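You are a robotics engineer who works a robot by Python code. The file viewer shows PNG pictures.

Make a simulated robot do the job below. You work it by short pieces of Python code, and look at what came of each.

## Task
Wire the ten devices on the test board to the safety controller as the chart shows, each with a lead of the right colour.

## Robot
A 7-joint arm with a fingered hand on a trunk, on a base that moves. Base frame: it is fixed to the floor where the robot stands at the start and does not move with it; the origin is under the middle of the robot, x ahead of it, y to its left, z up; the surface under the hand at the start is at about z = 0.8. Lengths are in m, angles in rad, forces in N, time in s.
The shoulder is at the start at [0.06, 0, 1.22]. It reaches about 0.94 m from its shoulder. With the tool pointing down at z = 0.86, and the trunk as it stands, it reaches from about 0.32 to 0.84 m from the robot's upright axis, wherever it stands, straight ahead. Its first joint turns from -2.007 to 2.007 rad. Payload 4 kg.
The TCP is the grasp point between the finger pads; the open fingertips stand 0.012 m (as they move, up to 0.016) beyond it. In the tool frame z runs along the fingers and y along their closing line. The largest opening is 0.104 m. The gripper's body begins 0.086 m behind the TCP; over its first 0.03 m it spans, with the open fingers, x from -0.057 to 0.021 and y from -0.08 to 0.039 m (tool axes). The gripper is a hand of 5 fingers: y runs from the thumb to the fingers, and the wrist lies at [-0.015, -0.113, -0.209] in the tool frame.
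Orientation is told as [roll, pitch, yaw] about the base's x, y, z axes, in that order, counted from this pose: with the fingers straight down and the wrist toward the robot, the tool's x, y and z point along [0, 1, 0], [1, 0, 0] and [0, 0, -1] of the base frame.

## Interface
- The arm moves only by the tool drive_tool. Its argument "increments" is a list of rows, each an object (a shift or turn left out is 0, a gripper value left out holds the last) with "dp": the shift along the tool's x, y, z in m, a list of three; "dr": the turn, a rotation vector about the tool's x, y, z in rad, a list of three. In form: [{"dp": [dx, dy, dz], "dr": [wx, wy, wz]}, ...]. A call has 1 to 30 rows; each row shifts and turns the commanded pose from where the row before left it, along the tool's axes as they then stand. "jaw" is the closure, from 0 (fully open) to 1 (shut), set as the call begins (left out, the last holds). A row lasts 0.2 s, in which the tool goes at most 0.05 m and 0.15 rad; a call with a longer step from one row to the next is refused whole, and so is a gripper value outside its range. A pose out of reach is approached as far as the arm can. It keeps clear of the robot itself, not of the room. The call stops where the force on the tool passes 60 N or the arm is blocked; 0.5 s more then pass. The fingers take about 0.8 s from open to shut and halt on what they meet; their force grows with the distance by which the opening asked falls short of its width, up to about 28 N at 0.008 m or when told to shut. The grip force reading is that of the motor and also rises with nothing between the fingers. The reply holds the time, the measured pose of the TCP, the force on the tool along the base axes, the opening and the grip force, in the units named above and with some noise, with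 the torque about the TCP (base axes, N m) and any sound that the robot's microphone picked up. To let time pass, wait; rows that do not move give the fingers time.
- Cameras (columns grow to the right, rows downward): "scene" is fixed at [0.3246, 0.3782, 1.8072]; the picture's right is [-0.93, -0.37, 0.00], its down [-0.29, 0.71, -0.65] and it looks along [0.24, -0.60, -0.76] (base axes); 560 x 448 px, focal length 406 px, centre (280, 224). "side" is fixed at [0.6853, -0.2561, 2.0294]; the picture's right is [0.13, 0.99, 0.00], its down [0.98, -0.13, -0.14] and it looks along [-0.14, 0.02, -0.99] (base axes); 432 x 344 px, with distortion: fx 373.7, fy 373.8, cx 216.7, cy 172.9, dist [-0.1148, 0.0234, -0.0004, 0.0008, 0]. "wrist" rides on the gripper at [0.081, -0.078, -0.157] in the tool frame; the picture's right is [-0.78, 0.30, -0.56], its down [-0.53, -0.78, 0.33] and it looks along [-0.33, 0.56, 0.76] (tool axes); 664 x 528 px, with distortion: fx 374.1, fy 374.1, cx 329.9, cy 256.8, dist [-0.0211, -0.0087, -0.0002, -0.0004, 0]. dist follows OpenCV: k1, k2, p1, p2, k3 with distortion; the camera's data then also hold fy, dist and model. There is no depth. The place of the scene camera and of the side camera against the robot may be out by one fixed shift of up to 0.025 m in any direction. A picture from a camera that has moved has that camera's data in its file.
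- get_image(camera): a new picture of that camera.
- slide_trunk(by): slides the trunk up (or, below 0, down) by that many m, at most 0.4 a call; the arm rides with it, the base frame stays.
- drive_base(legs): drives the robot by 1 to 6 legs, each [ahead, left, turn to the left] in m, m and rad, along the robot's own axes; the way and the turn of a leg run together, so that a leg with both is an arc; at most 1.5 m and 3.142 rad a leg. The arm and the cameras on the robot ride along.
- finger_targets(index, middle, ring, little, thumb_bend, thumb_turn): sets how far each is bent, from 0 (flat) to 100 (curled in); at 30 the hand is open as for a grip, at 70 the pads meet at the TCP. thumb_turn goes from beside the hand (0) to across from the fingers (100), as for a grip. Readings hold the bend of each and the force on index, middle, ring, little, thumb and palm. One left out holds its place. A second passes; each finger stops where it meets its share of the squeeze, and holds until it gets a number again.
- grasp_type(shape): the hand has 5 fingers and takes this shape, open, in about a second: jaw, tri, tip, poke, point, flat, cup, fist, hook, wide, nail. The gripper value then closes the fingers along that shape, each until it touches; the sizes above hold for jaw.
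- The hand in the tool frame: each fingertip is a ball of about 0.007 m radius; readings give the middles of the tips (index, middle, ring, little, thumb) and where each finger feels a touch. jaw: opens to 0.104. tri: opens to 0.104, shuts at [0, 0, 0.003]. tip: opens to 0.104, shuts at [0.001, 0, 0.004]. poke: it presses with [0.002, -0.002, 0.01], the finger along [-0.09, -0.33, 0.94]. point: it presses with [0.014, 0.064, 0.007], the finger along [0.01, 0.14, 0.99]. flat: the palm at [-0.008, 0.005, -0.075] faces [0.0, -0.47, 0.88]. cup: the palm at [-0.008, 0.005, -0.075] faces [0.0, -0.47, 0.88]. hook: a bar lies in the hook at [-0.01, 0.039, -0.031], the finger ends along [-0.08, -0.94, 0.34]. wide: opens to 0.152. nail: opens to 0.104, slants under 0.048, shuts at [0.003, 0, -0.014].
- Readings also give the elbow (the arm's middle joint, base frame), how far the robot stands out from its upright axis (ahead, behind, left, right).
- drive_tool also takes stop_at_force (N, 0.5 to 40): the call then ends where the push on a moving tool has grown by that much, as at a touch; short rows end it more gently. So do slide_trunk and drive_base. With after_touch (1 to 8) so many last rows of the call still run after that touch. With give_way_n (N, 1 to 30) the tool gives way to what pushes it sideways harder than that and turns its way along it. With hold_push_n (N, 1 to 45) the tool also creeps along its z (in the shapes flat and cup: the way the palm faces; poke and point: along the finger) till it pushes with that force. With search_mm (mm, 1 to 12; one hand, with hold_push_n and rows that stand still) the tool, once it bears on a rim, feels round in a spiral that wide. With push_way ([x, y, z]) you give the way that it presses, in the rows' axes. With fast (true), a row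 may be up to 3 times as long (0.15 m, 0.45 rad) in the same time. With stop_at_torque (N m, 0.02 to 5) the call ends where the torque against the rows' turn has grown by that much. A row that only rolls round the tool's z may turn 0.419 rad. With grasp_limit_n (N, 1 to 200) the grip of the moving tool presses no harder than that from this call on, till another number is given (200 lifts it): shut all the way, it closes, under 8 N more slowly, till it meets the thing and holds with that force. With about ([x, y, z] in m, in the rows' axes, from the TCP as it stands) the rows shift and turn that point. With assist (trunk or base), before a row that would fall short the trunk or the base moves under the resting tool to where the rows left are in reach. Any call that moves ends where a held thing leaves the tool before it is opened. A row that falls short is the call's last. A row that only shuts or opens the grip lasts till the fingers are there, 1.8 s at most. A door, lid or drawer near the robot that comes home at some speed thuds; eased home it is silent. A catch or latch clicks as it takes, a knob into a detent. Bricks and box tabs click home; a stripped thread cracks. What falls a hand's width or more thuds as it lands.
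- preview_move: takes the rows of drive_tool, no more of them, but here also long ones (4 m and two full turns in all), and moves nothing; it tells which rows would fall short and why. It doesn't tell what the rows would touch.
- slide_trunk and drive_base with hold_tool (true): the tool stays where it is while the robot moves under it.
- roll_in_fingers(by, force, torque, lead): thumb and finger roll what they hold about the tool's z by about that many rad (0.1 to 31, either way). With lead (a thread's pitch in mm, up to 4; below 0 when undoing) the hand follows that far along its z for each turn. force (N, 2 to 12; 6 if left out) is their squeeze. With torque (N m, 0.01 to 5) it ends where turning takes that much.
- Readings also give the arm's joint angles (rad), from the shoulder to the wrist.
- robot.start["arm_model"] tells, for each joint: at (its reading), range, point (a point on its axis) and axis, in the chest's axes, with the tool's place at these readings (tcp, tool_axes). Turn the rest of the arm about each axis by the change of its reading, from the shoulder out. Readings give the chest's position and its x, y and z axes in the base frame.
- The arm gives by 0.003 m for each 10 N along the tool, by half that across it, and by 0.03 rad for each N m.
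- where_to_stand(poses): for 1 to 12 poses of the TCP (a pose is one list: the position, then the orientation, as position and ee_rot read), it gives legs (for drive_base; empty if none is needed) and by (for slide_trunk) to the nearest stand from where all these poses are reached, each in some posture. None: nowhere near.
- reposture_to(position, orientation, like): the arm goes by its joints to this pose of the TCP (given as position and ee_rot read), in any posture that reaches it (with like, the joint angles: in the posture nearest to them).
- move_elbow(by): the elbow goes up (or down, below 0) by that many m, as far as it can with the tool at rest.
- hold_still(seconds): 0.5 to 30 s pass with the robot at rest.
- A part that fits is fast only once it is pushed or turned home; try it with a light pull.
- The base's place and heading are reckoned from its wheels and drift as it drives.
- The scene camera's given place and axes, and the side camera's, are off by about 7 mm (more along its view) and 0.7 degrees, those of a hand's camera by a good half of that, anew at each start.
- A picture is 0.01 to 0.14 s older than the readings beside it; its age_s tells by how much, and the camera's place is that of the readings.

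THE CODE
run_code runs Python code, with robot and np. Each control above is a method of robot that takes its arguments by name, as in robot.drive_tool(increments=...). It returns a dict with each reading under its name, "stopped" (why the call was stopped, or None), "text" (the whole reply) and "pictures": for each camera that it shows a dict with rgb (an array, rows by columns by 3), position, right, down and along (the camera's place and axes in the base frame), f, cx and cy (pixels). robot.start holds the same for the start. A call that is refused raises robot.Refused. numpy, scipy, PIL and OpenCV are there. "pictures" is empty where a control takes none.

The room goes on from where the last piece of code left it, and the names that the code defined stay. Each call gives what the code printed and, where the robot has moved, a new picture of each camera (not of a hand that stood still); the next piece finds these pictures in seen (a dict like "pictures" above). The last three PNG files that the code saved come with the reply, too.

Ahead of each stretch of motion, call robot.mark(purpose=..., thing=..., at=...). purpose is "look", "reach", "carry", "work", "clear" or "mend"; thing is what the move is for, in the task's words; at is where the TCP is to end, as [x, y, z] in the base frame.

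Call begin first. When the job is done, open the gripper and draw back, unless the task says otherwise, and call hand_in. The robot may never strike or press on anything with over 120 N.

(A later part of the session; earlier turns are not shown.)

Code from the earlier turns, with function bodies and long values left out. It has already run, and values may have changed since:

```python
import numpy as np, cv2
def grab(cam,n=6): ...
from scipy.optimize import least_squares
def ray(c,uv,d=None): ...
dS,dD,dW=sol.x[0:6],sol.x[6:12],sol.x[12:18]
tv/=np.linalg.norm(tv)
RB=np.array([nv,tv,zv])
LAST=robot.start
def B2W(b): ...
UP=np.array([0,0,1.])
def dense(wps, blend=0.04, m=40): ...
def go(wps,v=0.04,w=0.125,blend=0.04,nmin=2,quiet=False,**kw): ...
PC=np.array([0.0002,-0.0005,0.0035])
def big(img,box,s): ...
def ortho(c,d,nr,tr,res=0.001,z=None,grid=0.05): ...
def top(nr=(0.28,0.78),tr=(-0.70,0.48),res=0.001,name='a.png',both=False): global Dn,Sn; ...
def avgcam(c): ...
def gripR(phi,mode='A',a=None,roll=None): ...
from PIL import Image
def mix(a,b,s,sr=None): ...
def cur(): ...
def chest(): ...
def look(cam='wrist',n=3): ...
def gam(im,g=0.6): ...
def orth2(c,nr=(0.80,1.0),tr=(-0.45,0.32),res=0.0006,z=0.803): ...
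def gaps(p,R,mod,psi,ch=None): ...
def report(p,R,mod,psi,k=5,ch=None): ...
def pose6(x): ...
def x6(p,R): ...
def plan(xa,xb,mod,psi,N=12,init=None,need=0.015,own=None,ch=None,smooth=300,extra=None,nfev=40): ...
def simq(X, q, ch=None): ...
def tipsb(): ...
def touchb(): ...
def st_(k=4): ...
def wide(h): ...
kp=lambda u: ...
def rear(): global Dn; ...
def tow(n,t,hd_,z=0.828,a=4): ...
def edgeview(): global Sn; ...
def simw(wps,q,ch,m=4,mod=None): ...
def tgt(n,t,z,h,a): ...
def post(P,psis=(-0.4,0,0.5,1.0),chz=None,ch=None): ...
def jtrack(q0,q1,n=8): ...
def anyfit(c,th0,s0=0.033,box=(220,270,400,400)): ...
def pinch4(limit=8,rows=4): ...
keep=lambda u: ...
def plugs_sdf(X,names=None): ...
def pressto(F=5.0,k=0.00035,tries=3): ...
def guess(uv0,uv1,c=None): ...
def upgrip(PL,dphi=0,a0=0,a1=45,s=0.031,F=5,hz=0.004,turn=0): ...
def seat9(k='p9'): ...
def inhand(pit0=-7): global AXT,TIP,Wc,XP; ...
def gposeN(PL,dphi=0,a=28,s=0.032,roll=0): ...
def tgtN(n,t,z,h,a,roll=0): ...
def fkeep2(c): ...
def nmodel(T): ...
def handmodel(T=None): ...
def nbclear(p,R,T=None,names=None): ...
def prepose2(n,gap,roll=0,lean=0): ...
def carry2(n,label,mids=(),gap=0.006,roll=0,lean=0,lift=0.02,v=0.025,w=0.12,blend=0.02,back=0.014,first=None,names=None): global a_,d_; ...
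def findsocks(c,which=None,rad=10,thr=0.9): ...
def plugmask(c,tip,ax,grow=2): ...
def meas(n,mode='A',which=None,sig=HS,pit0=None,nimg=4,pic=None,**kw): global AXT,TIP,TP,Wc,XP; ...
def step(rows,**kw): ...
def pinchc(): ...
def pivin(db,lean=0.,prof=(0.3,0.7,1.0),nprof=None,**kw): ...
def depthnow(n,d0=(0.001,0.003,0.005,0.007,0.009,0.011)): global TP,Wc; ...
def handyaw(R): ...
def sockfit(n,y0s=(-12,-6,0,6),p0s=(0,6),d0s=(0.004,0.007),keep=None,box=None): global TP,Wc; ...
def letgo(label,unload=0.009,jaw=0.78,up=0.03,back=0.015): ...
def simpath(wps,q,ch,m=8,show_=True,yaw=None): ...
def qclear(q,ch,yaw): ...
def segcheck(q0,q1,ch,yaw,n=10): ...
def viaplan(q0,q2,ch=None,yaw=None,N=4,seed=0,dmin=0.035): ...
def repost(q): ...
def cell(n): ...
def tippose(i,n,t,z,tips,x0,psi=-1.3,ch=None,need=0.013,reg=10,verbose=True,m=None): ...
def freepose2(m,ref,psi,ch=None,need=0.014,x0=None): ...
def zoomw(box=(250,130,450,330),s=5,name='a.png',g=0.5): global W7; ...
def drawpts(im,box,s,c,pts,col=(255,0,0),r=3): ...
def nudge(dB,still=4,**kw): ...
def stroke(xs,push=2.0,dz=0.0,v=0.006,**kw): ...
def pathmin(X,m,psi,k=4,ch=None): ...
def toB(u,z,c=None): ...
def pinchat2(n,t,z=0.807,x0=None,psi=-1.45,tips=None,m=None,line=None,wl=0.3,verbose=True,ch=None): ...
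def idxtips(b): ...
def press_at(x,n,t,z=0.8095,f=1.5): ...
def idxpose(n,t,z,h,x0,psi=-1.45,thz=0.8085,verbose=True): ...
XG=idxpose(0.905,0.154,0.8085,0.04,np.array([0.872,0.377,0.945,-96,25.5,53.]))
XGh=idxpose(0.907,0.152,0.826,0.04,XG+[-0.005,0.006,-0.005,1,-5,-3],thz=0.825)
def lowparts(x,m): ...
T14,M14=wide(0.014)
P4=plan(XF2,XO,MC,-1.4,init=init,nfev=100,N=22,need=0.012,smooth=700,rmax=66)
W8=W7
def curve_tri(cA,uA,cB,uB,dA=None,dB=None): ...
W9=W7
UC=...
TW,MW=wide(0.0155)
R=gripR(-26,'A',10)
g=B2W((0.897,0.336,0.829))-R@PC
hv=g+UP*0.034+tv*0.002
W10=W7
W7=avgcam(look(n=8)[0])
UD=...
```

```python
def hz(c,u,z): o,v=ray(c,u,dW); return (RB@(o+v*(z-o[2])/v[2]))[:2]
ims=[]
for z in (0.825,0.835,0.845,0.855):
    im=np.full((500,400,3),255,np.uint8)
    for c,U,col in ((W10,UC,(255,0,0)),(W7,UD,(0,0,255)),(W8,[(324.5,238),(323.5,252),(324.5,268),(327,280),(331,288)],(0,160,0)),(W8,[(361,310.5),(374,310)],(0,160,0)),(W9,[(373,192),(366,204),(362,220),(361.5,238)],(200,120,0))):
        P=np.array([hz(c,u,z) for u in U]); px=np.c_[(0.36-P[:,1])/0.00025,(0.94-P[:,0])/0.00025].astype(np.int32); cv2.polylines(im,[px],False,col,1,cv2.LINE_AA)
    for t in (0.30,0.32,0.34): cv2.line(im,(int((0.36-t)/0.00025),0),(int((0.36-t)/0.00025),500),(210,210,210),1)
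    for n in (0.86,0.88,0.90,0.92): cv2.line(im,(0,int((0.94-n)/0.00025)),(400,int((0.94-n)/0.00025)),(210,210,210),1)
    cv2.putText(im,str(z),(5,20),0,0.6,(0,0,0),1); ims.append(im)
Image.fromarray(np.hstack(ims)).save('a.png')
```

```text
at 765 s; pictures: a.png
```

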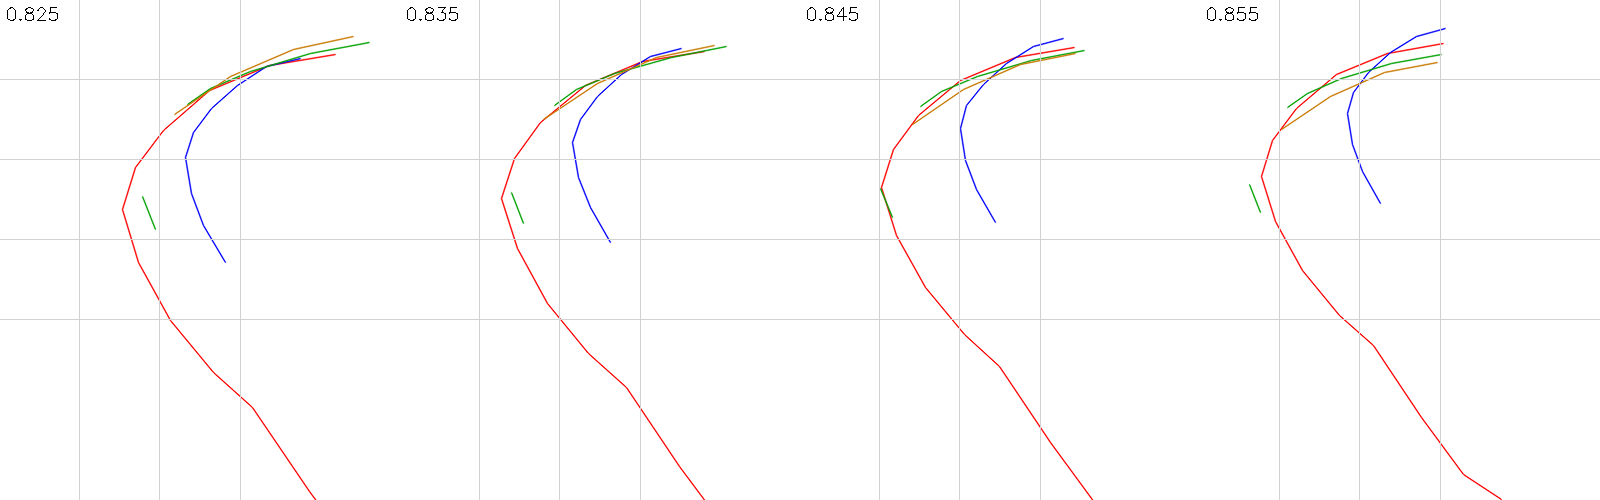

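```python
W11=W7; W7=avgcam(look(n=8)[0]); print(np.abs(W7['rgb'].astype(float)-W11['rgb']).max())
Image.fromarray(gam(big(W7['rgb'],(170,40,450,360),3),0.5)).save('a.png'); Image.fromarray(orth2(W7,nr=(0.78,1.0),tr=(0.05,0.45),res=0.0004,z=0.808)).save('b.png'); top(nr=(0.88,1.02),tr=(0.0,0.50),res=0.0005,name='c.png')
```

```text
68.0
at 765 s; pictures: a.png, b.png, c.png
```

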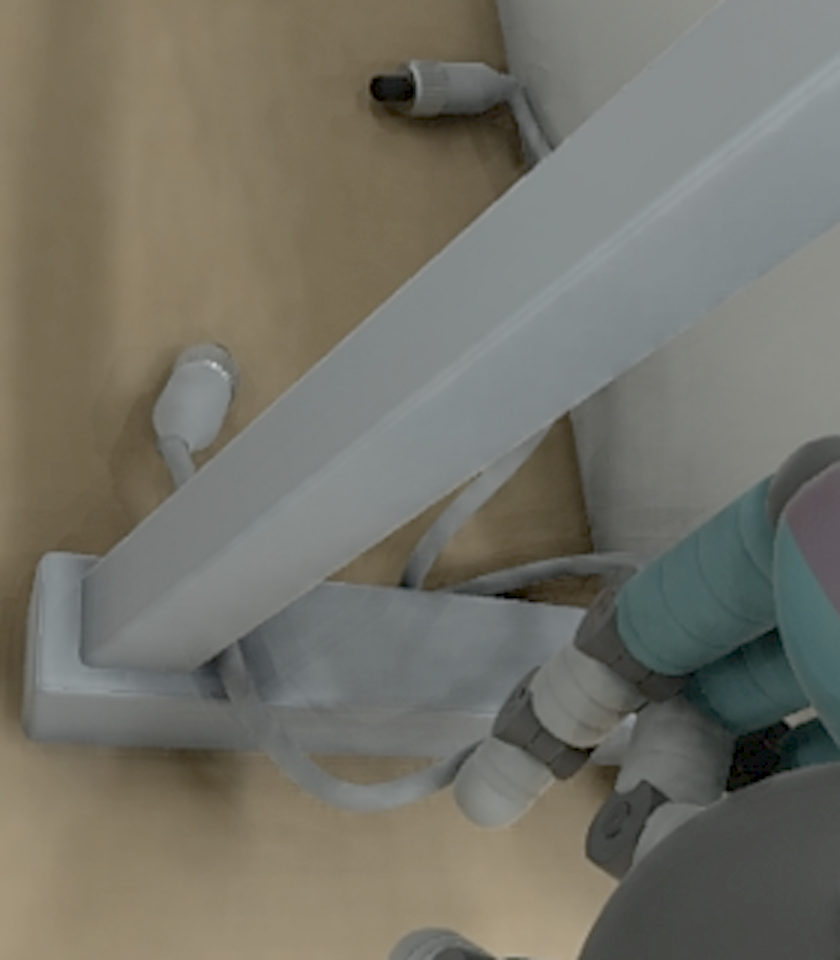

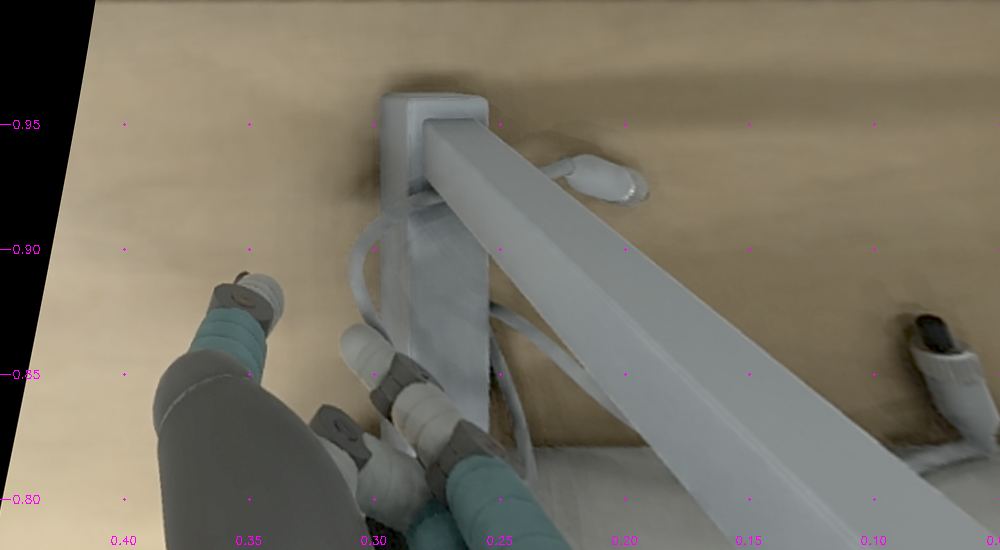

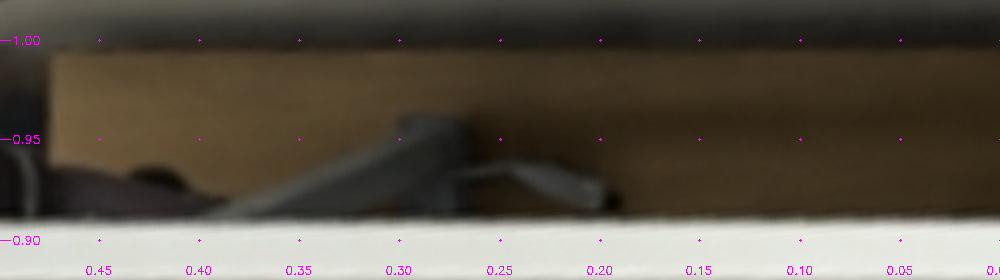

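```python
TW,MW=wide(0.018); CHW,YW=chest()
def best_grip(c,h0,a0,m,psi=-1.05,need=0.014,wh=0.03):
    def pose(v): R=gripR(v[0],'A',v[1],v[2]); return B2W(c)-R@PC,R
    def res(v):
        G,nm=gaps(*pose(v),m,psi); G[3,np.isin(nm,['index_tip','thumb'])]+=0.009
        return np.r_[np.maximum(0,need-G).max(1)**1.5*1e4,(v-[h0,a0,0])*[wh,wh,0.12]]
    s=least_squares(res,[h0,a0,0.],x_scale=[3,3,3],diff_step=None); p,R=pose(s.x); print(c,s.x.round(1),((p+TW[[0,4]]@R.T)@RB.T).round(3).tolist(),report(p,R,m,psi,5)); return p,R
for c in ((0.90,0.322,0.843),(0.895,0.322,0.843),(0.90,0.33,0.843),(0.897,0.325,0.885)):
    best_grip(c,-20,10,MW); best_grip(c,-40,25,MW)
```

```text
(0.9, 0.322, 0.843) [-11.2   9.8 -12.8] [[0.896, 0.304, 0.846], [0.903, 0.339, 0.839]] [('index_tip/foot', 10), ('palm/board', 12), ('index/diag', 13), ('cam/wall', 13), ('palm/diag', 15)]
(0.9, 0.322, 0.843) [-42.3  21.4  -0.2] [[0.888, 0.308, 0.842], [0.912, 0.336, 0.843]] [('index_tip/foot', 9), ('palm/board', 14), ('ring/board', 17), ('little/board', 19), ('cam/wall', 20)]
(0.895, 0.322, 0.843) [ -6.5   5.5 -15.1] [[0.893, 0.304, 0.847], [0.897, 0.339, 0.839]] [('index_tip/foot', 11), ('palm/board', 12), ('index/diag', 12), ('cam/wall', 13), ('palm/diag', 17)]
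(0.895, 0.322, 0.843) [-46.8  18.7  -0.7] [[0.881, 0.309, 0.843], [0.908, 0.335, 0.843]] [('index_tip/foot', 10), ('palm/board', 14), ('cam/wall', 14), ('ring/board', 16), ('little/board', 21)]
(0.9, 0.33, 0.843) [-9.7  8.  -6.6] [[0.897, 0.312, 0.844], [0.903, 0.348, 0.841]] [('palm/board', 13), ('index/diag', 13), ('index_tip/foot', 13), ('cam/wall', 13), ('palm/diag', 14)]
(0.9, 0.33, 0.843) [-41.7  24.1  -0.1] [[0.888, 0.316, 0.842], [0.912, 0.344, 0.843]] [('palm/board', 14), ('index_tip/foot', 15), ('ring/board', 16), ('little/board', 23), ('middle/board', 23)]
(0.897, 0.325, 0.885) [-38.   16.7  -0.9] [[0.886, 0.31, 0.885], [0.908, 0.339, 0.885]] [('palm/board', 14), ('cam/wall', 14), ('little/board', 15), ('ring/board', 17), ('palm/diag', 18)]
(0.897, 0.325, 0.885) [-45.2  21.   -0.5] [[0.884, 0.312, 0.884], [0.909, 0.338, 0.885]] [('palm/board', 14), ('ring/board', 16), ('cam/wall', 19), ('little/board', 22), ('middle/board', 24)]
at 765 s; pictures: none, as the robot has not moved
```

```python
g,R=best_grip((0.899,0.322,0.842),-30,16,MW,wh=0.3); p0,R0=cur()
wp=[(p0+UP*0.012+tv*0.004,R0),(p0+UP*0.03+tv*0.002,mix((p0,R0),(g,R),0.5)[1]),(g+UP*0.048,R)]
print(pathmin([x6(p0,R0)]+[x6(*w) for w in wp]+[x6(g,R)],MW,-1.05))
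r=go(wp[:2],v=0.01,w=0.08,blend=0.006,jaw=0.79,stop_at_force=5,quiet=True); W11=avgcam(look(n=6)[0])
r=go(wp[2:],v=0.01,w=0.08,stop_at_force=5); st_(); W7=avgcam(look(n=6)[0])
Image.fromarray(np.hstack([gam(big(c['rgb'],(200,160,440,400),3),0.5) for c in (W11,W7)])).save('a.png')
```

```text
(0.899, 0.322, 0.842) [-31.6  18.7  -7.2] [[0.889, 0.306, 0.844], [0.908, 0.337, 0.84]] [('index_tip/foot', 9), ('palm/board', 13), ('cam/wall', 13), ('little/board', 14), ('ring/board', 20)]
[((9, 'cam/wall'), 0), ((9, 'cam/wall'), 1), ((9, 'cam/wall'), 2), ((9, 'cam/wall'), 3)]
rows 4 err mm [-0.  -1.3  0. ] deg 0.18
TCP(board) [0.8978 0.3213 0.8933] {'t': 768.1, 'stopped': None, 'ft_force': [-0.2, 0.3, 0.0], 'finger_gap': 0.0214, 'grip_force': 0.1, 'joint angles': [-0.991, 1.388, -1.182, 0.817, 0.419, 1.782, 2.433]}
x [0.901, 0.48, 1.071, -106.5, 31.029, 22.399] psi -1.12 chest z 1.061 [('palm/board', 12), ('cam/wall', 13), ('little/board', 14), ('index/diag', 16)] F [-0.3  0.2  0. ] ff [0.0, 0.0, 0.0, 0.0, 0.1, 0.1]
at 768 s; pictures: scene, wrist, side, a.png
```

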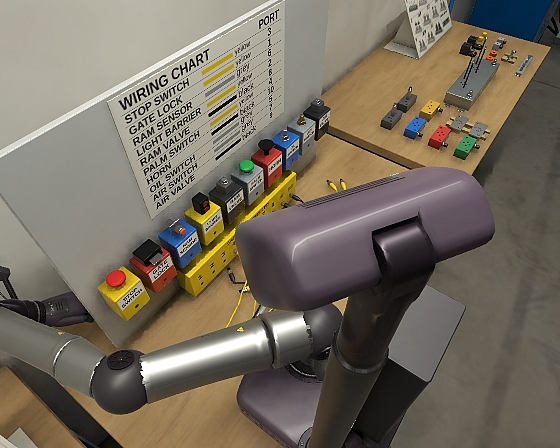

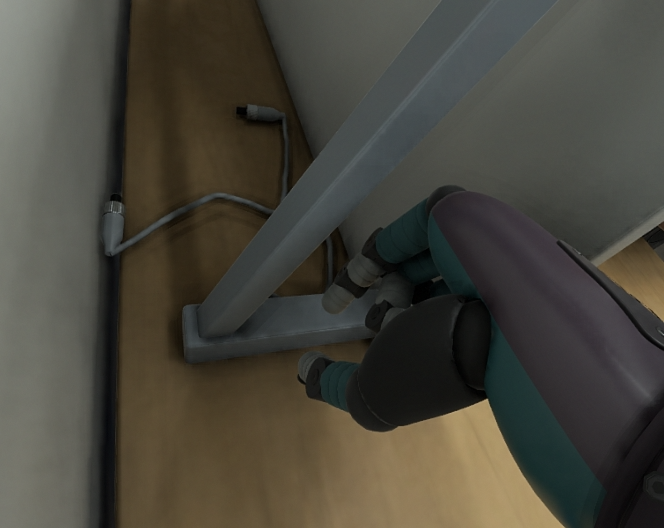

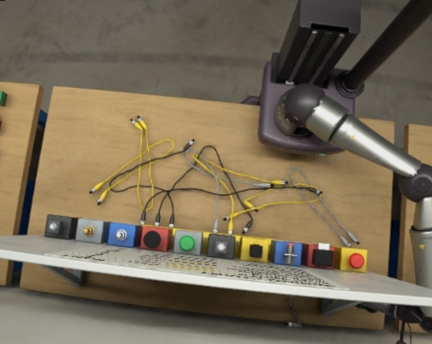

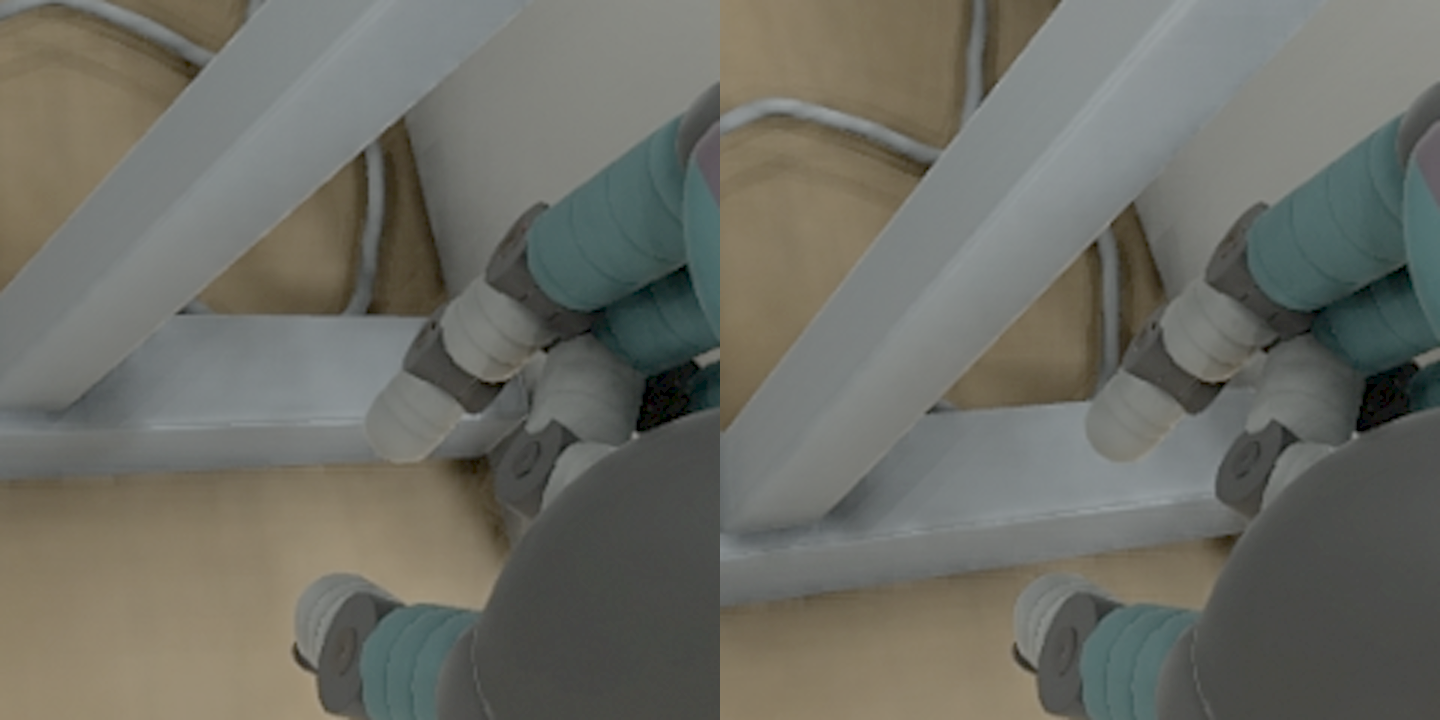

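```python
Dn=grab('side',10); k=dict(Dn); k['rgb']=gam(Dn['rgb'],0.6); W7=avgcam(look(n=8)[0])
a=ortho(k,dD,(0.90,1.03),(0.02,0.32),0.0003,z=0.8076); kw=dict(W7); kw['rgb']=gam(W7['rgb'],0.5); b=ortho(kw,dW,(0.80,1.03),(0.02,0.32),0.0003,z=0.8076)
Image.fromarray(np.vstack([a,b])).save('a.png'); print(RB@W7['position'],RB@W11['position'])
Image.fromarray(gam(big(W7['rgb'],(80,80,360,320),4),0.5)).save('b.png')
```

```text
[0.9723 0.393  1.0565] [0.9711 0.3968 1.0633]
at 768 s; pictures: a.png, b.png
```

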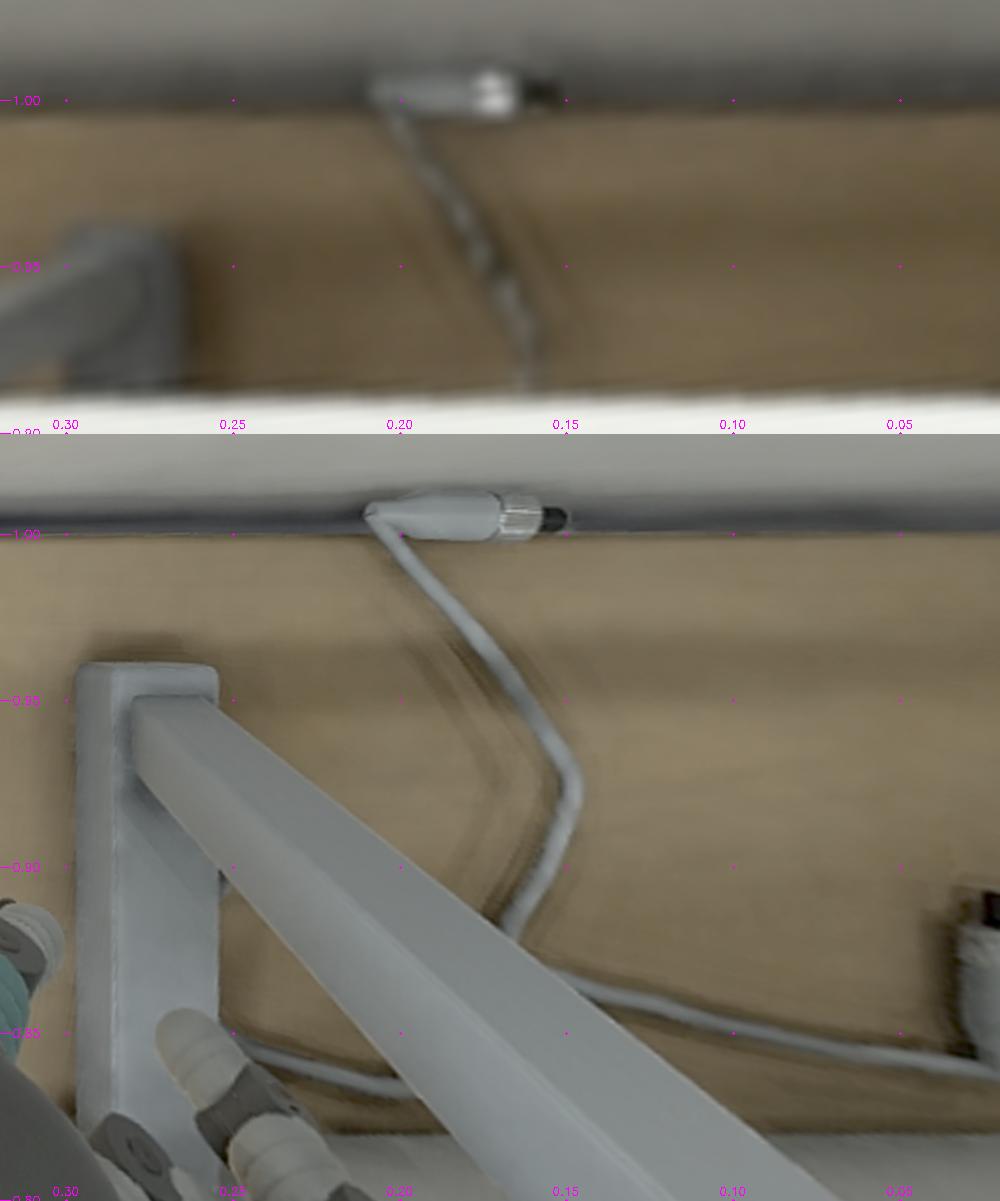

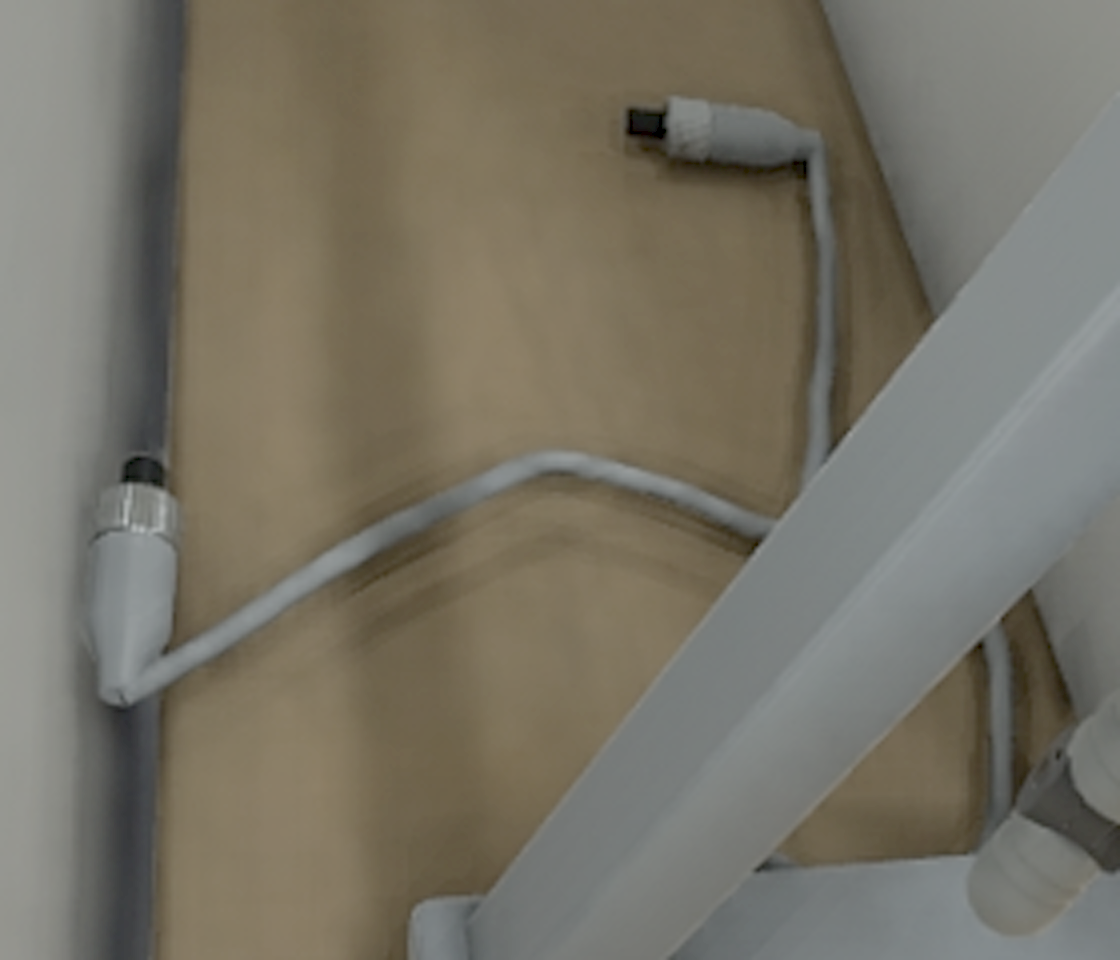

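```python
CHW,YW=chest(); TW,MW=wide(0.04); TF,MC=wide(0.0095)
ARCH=np.array([(1.0,0.207,0.806),(0.975,0.187,0.810),(0.95,0.170,0.814),(0.925,0.158,0.819),(0.905,0.162,0.815),(0.885,0.170,0.810),(0.86,0.183,0.806)])
def cabclear(p,R,m,C):
    s=np.linspace(0,len(C)-1,60); P=np.c_[[np.interp(s,range(len(C)),C[:,k]) for k in range(3)]].T; X=(p+m[0]@R.T)@RB.T
    d=np.linalg.norm(X[:,None]-P[None],axis=2).min(1)-m[1]-0.0025; return round(d.min()*1e3,1),m[2][d.argmin()]
for n,t,z in ((0.903,0.148,0.833),(0.903,0.148,0.822),(0.903,0.149,0.811),(0.895,0.151,0.811),(0.90,0.152,0.811)):
    x=idxpose(n,t,z,0.04,XG,thz=z-0.001); print('     cable',cabclear(*pose6(x),MW,ARCH))
XGh=idxpose(0.90,0.152,0.834,0.04,XGh,thz=0.832)
xa=x6(*cur())
PE=plan(xa,P4[6],MC,(-1.12,-1.4),init=[xa,[0.885,0.495,1.02,-98,23,24]]+list(P4[16:5:-1]),nfev=80,N=16,need=0.012,smooth=600,rmax=66)
for h in (0.0095,0.025,0.04): print(h,[(report(p,R,wide(h)[1],-1.45,1)[0],cabclear(p,R,wide(h)[1],ARCH)[0]) for p,R in dense([pose6(P4[6]),pose6(XGh)],0.01,m=3)])
```

```text
0.04 (0.903, 0.148) [0.874, 0.387, 0.94, -97.144, 20.311, 61.56] thumb [0.957 0.208 0.832] [('cam/diag', 4), ('neck/diag', 4), ('flange/diag', 5), ('palm/diag', 8)]
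     cable (np.float64(13.0), np.str_('index_tip'))
0.04 (0.903, 0.148) [0.87, 0.379, 0.944, -96.005, 22.866, 57.217] thumb [0.954 0.21  0.821] [('cam/diag', 4), ('flange/diag', 4), ('mount/diag', 4), ('neck/diag', 6)]
     cable (np.float64(6.2), np.str_('index_tip'))
0.04 (0.903, 0.149) [0.874, 0.377, 0.94, -96.788, 24.084, 54.848] thumb [0.954 0.212 0.81 ] [('mount/diag', 2), ('flange/diag', 2), ('palm/foot', 5), ('neck/diag', 6)]
     cable (np.float64(3.9), np.str_('index_tip'))
0.04 (0.895, 0.151) [0.877, 0.377, 0.945, -99.468, 25.085, 53.049] thumb [0.948 0.212 0.81 ] [('mount/diag', 2), ('flange/diag', 2), ('neck/diag', 6), ('palm/foot', 7)]
     cable (np.float64(4.5), np.str_('index_tip'))
0.04 (0.9, 0.152) [0.874, 0.378, 0.944, -97.442, 25.021, 53.403] thumb [0.951 0.215 0.81 ] [('mount/diag', 3), ('flange/diag', 3), ('neck/diag', 6), ('palm/foot', 7)]
     cable (np.float64(2.1), np.str_('index_tip'))
0.04 (0.9, 0.152) [0.872, 0.389, 0.946, -97.16, 20.981, 59.31] thumb [0.953 0.212 0.832] [('neck/diag', 7), ('cam/diag', 7), ('flange/diag', 7), ('thenar/diag', 8)]
cost 246.1
[0.901, 0.48, 1.071, -106.5, 31.029, 22.399] [('palm/board', 12), ('cam/wall', 13), ('little/board', 14)]
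[0.897, 0.487, 1.044, -103.125, 26.442, 23.925] [('palm/board', 11), ('cam/wall', 13), ('index/diag', 14)]
[0.892, 0.492, 1.017, -100.216, 21.81, 25.283] [('palm/board', 12), ('index/diag', 12), ('index_tip/diag', 13)]
[0.887, 0.495, 0.993, -98.014, 17.133, 26.439] [('palm/board', 11), ('index/diag', 11), ('palm/diag', 12)]
[0.881, 0.493, 0.971, -96.444, 12.414, 27.54] [('thumb/diag', 9), ('palm/board', 9), ('palm/diag', 10)]
[0.876, 0.485, 0.953, -95.074, 7.833, 28.493] [('palm/diag', 7), ('thumb/diag', 7), ('palm/board', 7)]
[0.871, 0.472, 0.938, -93.535, 4.214, 28.121] [('palm/board', 7), ('thumbp/diag', 7), ('palm/diag', 7)]
[0.867, 0.457, 0.926, -92.054, 2.221, 27.599] [('thenar/diag', 7), ('palm/diag', 7), ('palm/board', 7)]
[0.865, 0.442, 0.919, -90.901, 1.504, 26.672] [('thenar/diag', 8), ('palm/diag', 8), ('palm/board', 8)]
[0.864, 0.429, 0.915, -90.224, 1.775, 26.615] [('palm/diag', 9), ('thenar/diag', 9), ('palm/board', 9)]
[0.863, 0.418, 0.915, -89.952, 2.726, 27.609] [('thenar/diag', 9), ('palm/board', 9), ('palm/diag', 10)]
[0.863, 0.411, 0.916, -89.913, 4.173, 29.637] [('thenar/diag', 10), ('palm/diag', 10), ('palm/board', 10)]
[0.863, 0.406, 0.917, -89.998, 5.928, 31.979] [('palm/diag', 10), ('palm/board', 11), ('thenar/diag', 11)]
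[0.862, 0.403, 0.92, -90.197, 7.733, 34.2] [('palm/diag', 11), ('palm/board', 11), ('thenar/foot', 12)]
[0.862, 0.401, 0.922, -90.493, 9.418, 36.225] [('palm/diag', 11), ('palm/board', 11), ('thenar/foot', 12)]
[0.862, 0.4, 0.925, -90.88, 10.939, 38.081] [('palm/diag', 11), ('palm/board', 11), ('thumb/table', 12)]
[0.863, 0.399, 0.929, -91.338, 12.346, 39.833] [('palm/diag', 11), ('palm/board', 11), ('thenar/diag', 12)]
0.0095 [(('palm/diag', 11), np.float64(13.6)), (('palm/diag', 10), np.float64(12.7)), (('palm/diag', 10), np.float64(12.3)), (('neck/diag', 7), np.float64(12.2))]
0.025 [(('thenar/diag', 7), np.float64(6.5)), (('thenar/diag', 8), np.float64(6.8)), (('palm/diag', 10), np.float64(7.3)), (('neck/diag', 7), np.float64(7.9))]
0.04 [(('thenar/diag', 1), np.float64(11.1)), (('thenar/diag', 1), np.float64(11.9)), (('thenar/diag', 5), np.float64(12.4)), (('neck/diag', 7), np.float64(12.5))]
at 768 s; pictures: none, as the robot has not moved
```

```python
robot.mark(purpose='mend',thing='grey lead behind the board',at=[float(x) for x in B2W((0.93,0.19,0.811))])
print([ (q.round(2).tolist(),round(s_,2)) for q,s_ in simq(list(PE[1:])+[XGh],np.array(LAST['joint angles']))[::4]])
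r=go([pose6(x) for x in PE[1:]],v=0.014,w=0.085,blend=0.006,stop_at_force=6,jaw=0.94); st_()
if not r['stopped']:
    r=go([pose6(XGh)],v=0.006,w=0.05,stop_at_force=5,jaw=0.62); st_(); print(tipsb()[[0,4]])
W11=W7; W7=avgcam(look(n=8)[0]); Image.fromarray(gam(big(W7['rgb'],(140,150,480,450),3),0.5)).save('a.png'); Image.fromarray(orth2(W7,nr=(0.85,1.02),tr=(0.05,0.30),res=0.00025,z=0.815)).save('b.png')
```

```text
[([-1.0, 1.44, -1.2, 0.82, 0.38, 1.76, 2.42], np.float64(-1.18)), ([-1.07, 1.62, -1.27, 0.88, 0.22, 1.67, 2.41], np.float64(-1.32)), ([-1.11, 1.68, -1.27, 1.08, 0.16, 1.45, 2.34], np.float64(-1.37)), ([-1.12, 1.67, -1.27, 1.17, 0.24, 1.32, 2.45], np.float64(-1.38)), ([-1.1, 1.65, -1.33, 1.19, 0.43, 1.31, 2.84], np.float64(-1.42))]
rows 16 err mm [1.5 1.  0.6] deg 0.59
TCP(board) [0.9216 0.1925 0.8257] {'t': 775.4, 'stopped': None, 'ft_force': [-0.2, 0.1, 0.2], 'finger_gap': 0.0065, 'grip_force': 0.0, 'joint angles': [-1.117, 1.639, -1.278, 1.187, 0.276, 1.297, 2.525]}
x [0.863, 0.4, 0.927, -90.955, 11.91, 40.05] psi -1.37 chest z 1.056 [('thenar/diag', 9), ('palm/diag', 11), ('thumbp/diag', 11), ('thenar/foot', 11)] F [-0.2  0.   0.2] ff [0.0, 0.0, 0.0, 0.0, 0.0, 0.1]
rows 11 err mm [ 0.1 -0.2  0.4] deg 0.15
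TCP(board) [0.9245 0.1837 0.8357] {'t': 778.0, 'stopped': None, 'ft_force': [0.6, 0.2, 0.4], 'finger_gap': 0.0398, 'grip_force': 0.1, 'joint angles': [-1.1, 1.628, -1.325, 1.199, 0.408, 1.309, 2.838]}
x [0.872, 0.388, 0.947, -97.209, 21.042, 59.168] psi -1.40 chest z 1.056 [('neck/diag', 6), ('flange/diag', 7), ('cam/diag', 7), ('palm/diag', 9)] F [0.5 0.3 0.4] ff [0.0, 0.1, 0.1, 0.0, 0.1, 0.0]
[[0.9087 0.1614 0.8344]
 [0.9445 0.2023 0.8326]]
at 778 s; pictures: scene, wrist, side, a.png, b.png
```

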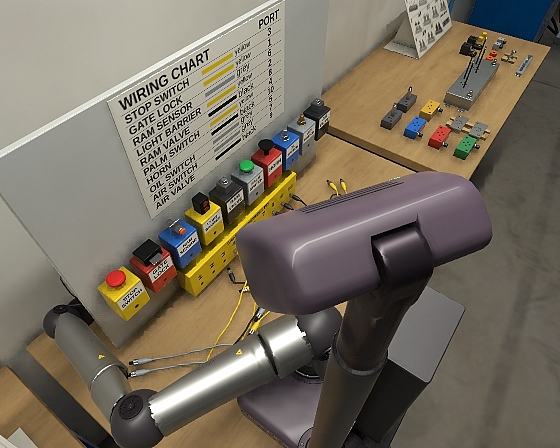

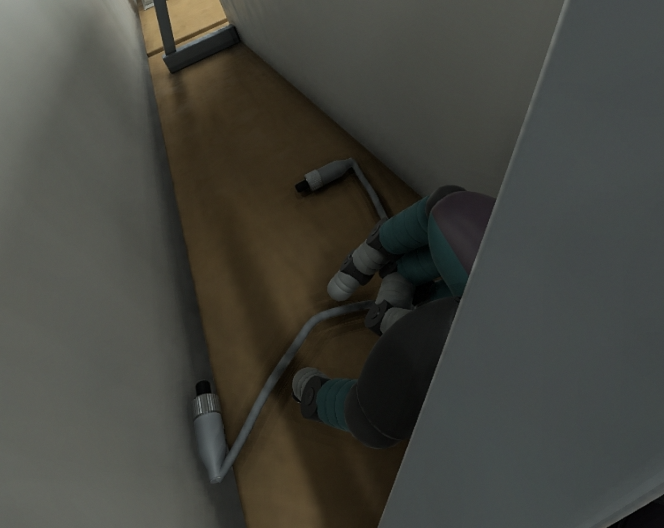

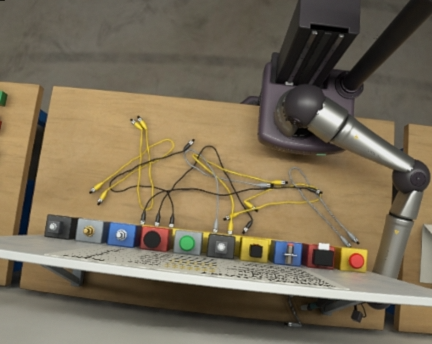

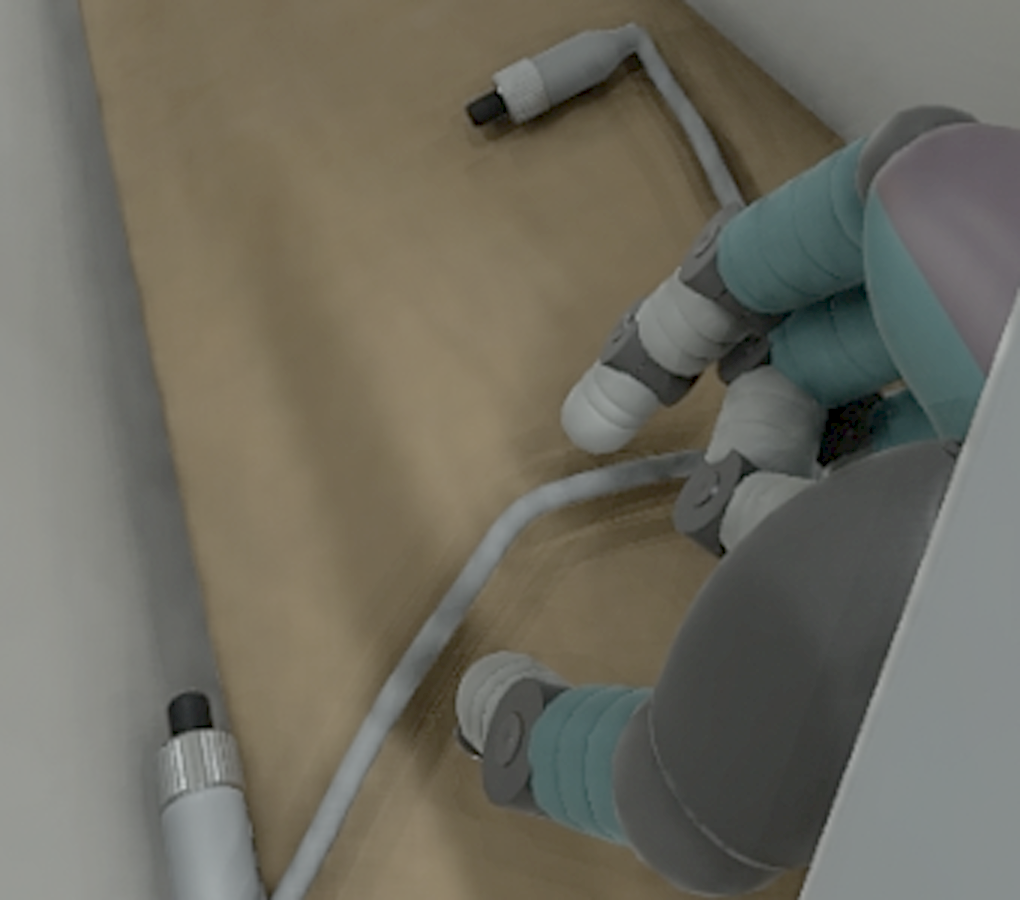

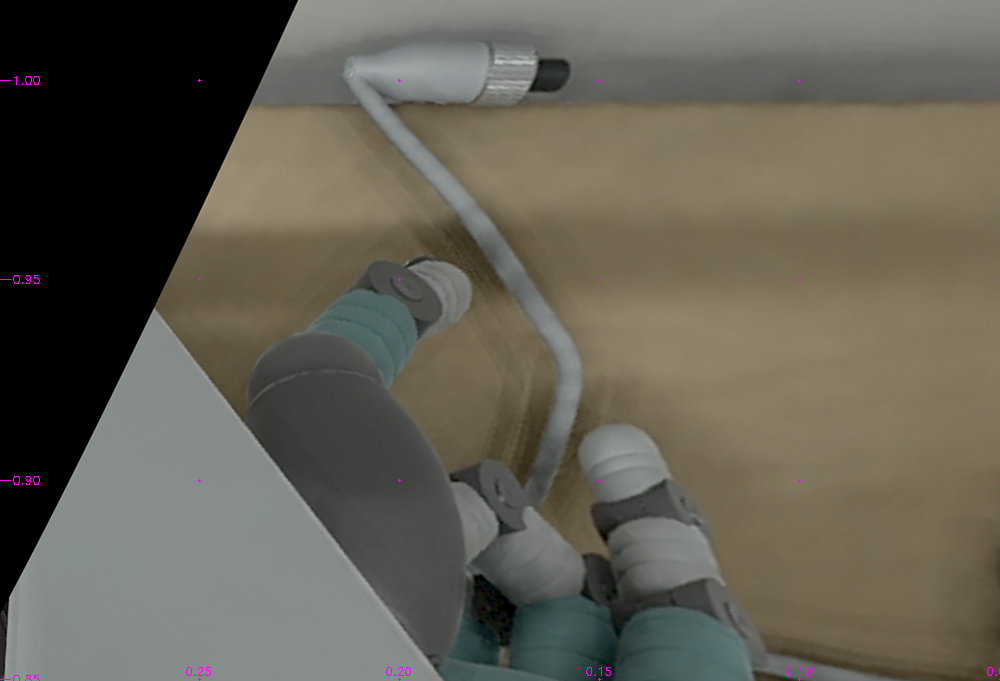

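```python
CHW,YW=chest(); XG=idxpose(0.899,0.151,0.8095,0.04,XG,thz=0.8095); Xm=idxpose(0.899,0.149,0.822,0.04,XG,thz=0.821)
r=go([pose6(Xm),pose6(XG)],v=0.004,w=0.03,blend=0.004,stop_at_force=3.5,jaw=0.365); st_(6); print(tipsb()[[0,4]],touchb())
W7=avgcam(look(n=6)[0]); Image.fromarray(gam(big(W7['rgb'],(140,150,480,450),3),0.5)).save('a.png')
```

```text
0.04 (0.899, 0.151) [0.876, 0.375, 0.946, -98.369, 25.772, 53.73] thumb [0.951 0.213 0.809] [('mount/diag', 1), ('flange/diag', 1), ('neck/diag', 5), ('forearm/board', 6)]
0.04 (0.899, 0.149) [0.872, 0.38, 0.945, -97.484, 23.205, 56.915] thumb [0.951 0.21  0.821] [('cam/diag', 4), ('flange/diag', 4), ('mount/diag', 4), ('neck/diag', 6)]
rows 8 err mm [-0.9 -0.7  0.8] deg 0.42
TCP(board) [0.922  0.1827 0.8129] {'t': 780.0, 'stopped': None, 'ft_force': [0.3, 0.5, -0.2], 'finger_gap': 0.0639, 'grip_force': 0.0, 'joint angles': [-1.07, 1.593, -1.267, 1.206, 0.445, 1.278, 2.772]}
x [0.876, 0.375, 0.946, -98.605, 25.789, 53.986] psi -1.32 chest z 1.056 [('mount/diag', 0), ('flange/diag', 1), ('index_tip/table', 4), ('thumb/table', 4), ('neck/diag', 5), ('forearm/board', 5)] F [ 0.2  0.6 -0.2] ff [0.0, 0.0, 0.0, 0.0, 0.1, 0.1]
[[0.8972 0.1511 0.8105]
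 [0.9512 0.2136 0.8111]] []
at 780 s; pictures: scene, wrist, side, a.png
```

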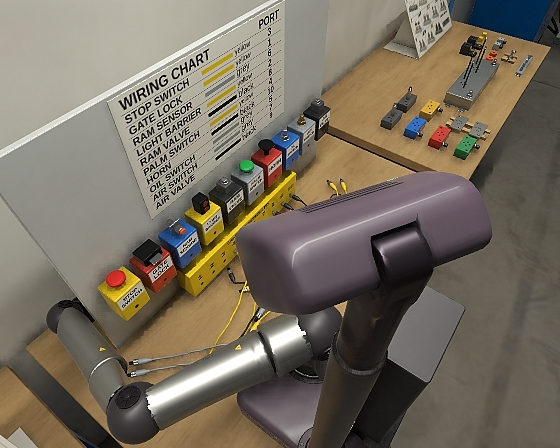

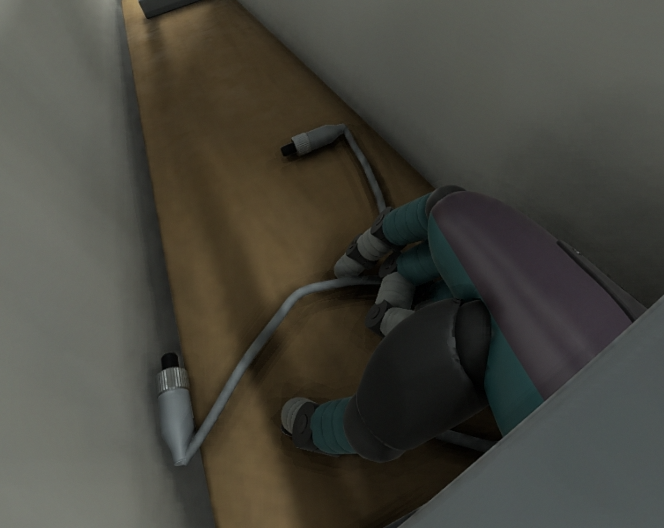

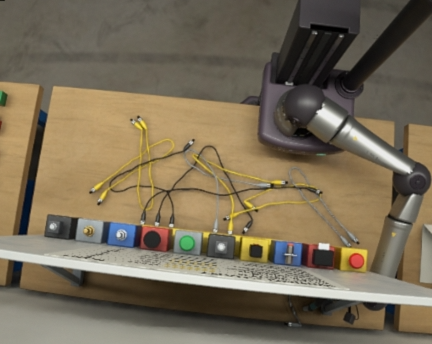

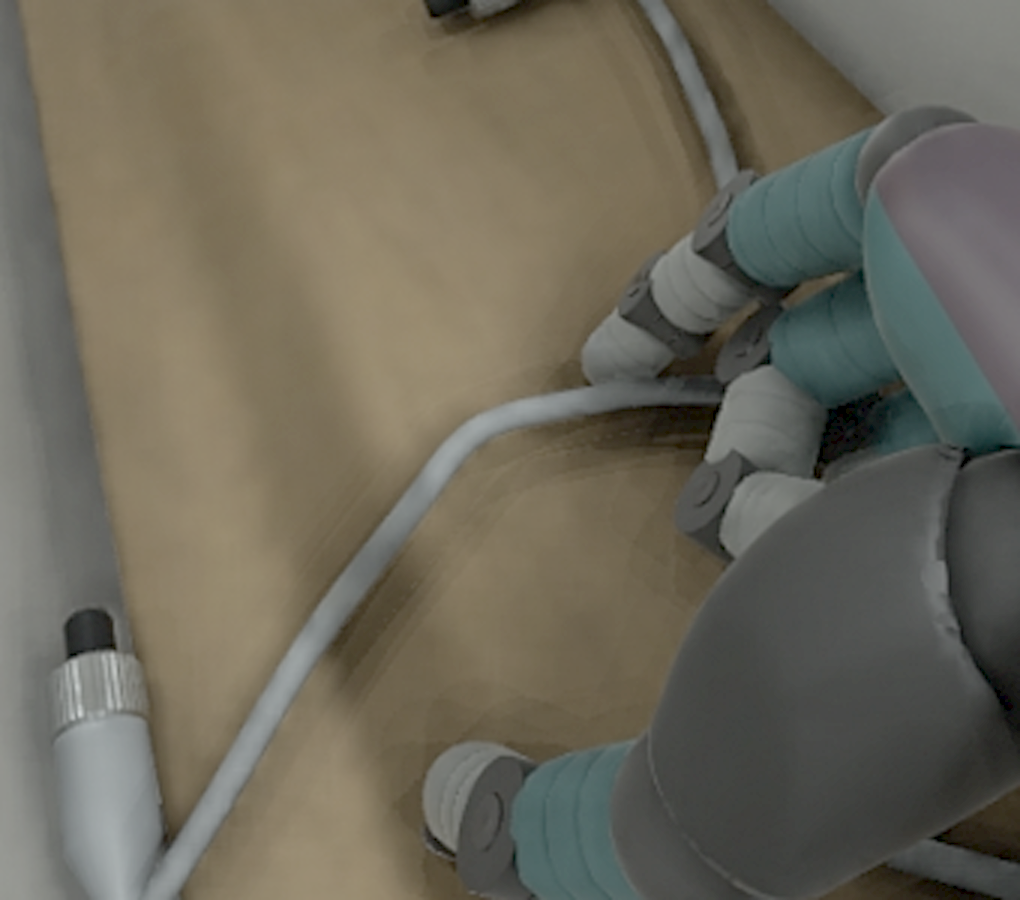

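```python
XF=pinchat2(0.930,0.190,0.809,tips=T14,m=M14,dzt=0.001)
r=go([pose6(XF)],v=0.002,w=0.015,nmin=5,jaw=0.8); st_(4); print(tipsb()[[0,4]],touchb(),r['finger_gap'])
W7=avgcam(look(n=6)[0]); Image.fromarray(gam(big(W7['rgb'],(140,150,480,450),3),0.5)).save('a.png')
```

```text
(0.93, 0.19) [0.87, 0.378, 0.948, -94.908, 26.514, 53.261] dz 0.5 line 54 lean 45 [('mount/diag', 5), ('flange/diag', 5), ('palm/foot', 5)]
rows 8 err mm [-0.   0.5 -0.3] deg 0.21
TCP(board) [0.9279 0.1919 0.8114] {'t': 781.9, 'stopped': None, 'ft_force': [0.0, 0.0, 1.0], 'finger_gap': 0.0217, 'grip_force': 0.0, 'joint angles': [-1.089, 1.581, -1.258, 1.232, 0.443, 1.213, 2.728]}
x [0.87, 0.379, 0.948, -94.916, 26.668, 53.396] psi -1.31 chest z 1.056 [('index_tip/table', 2), ('thumb/table', 3), ('mount/diag', 5), ('palm/foot', 5)] F [0. 0. 1.] ff [0.0, 0.0, 0.0, 0.0, 1.4, 0.0]
[[0.9188 0.1751 0.8088]
 [0.9406 0.2048 0.81  ]] [None, None, None, None, [0.9427, 0.2043, 0.8006]] 0.0217
at 782 s; pictures: scene, wrist, side, a.png
```

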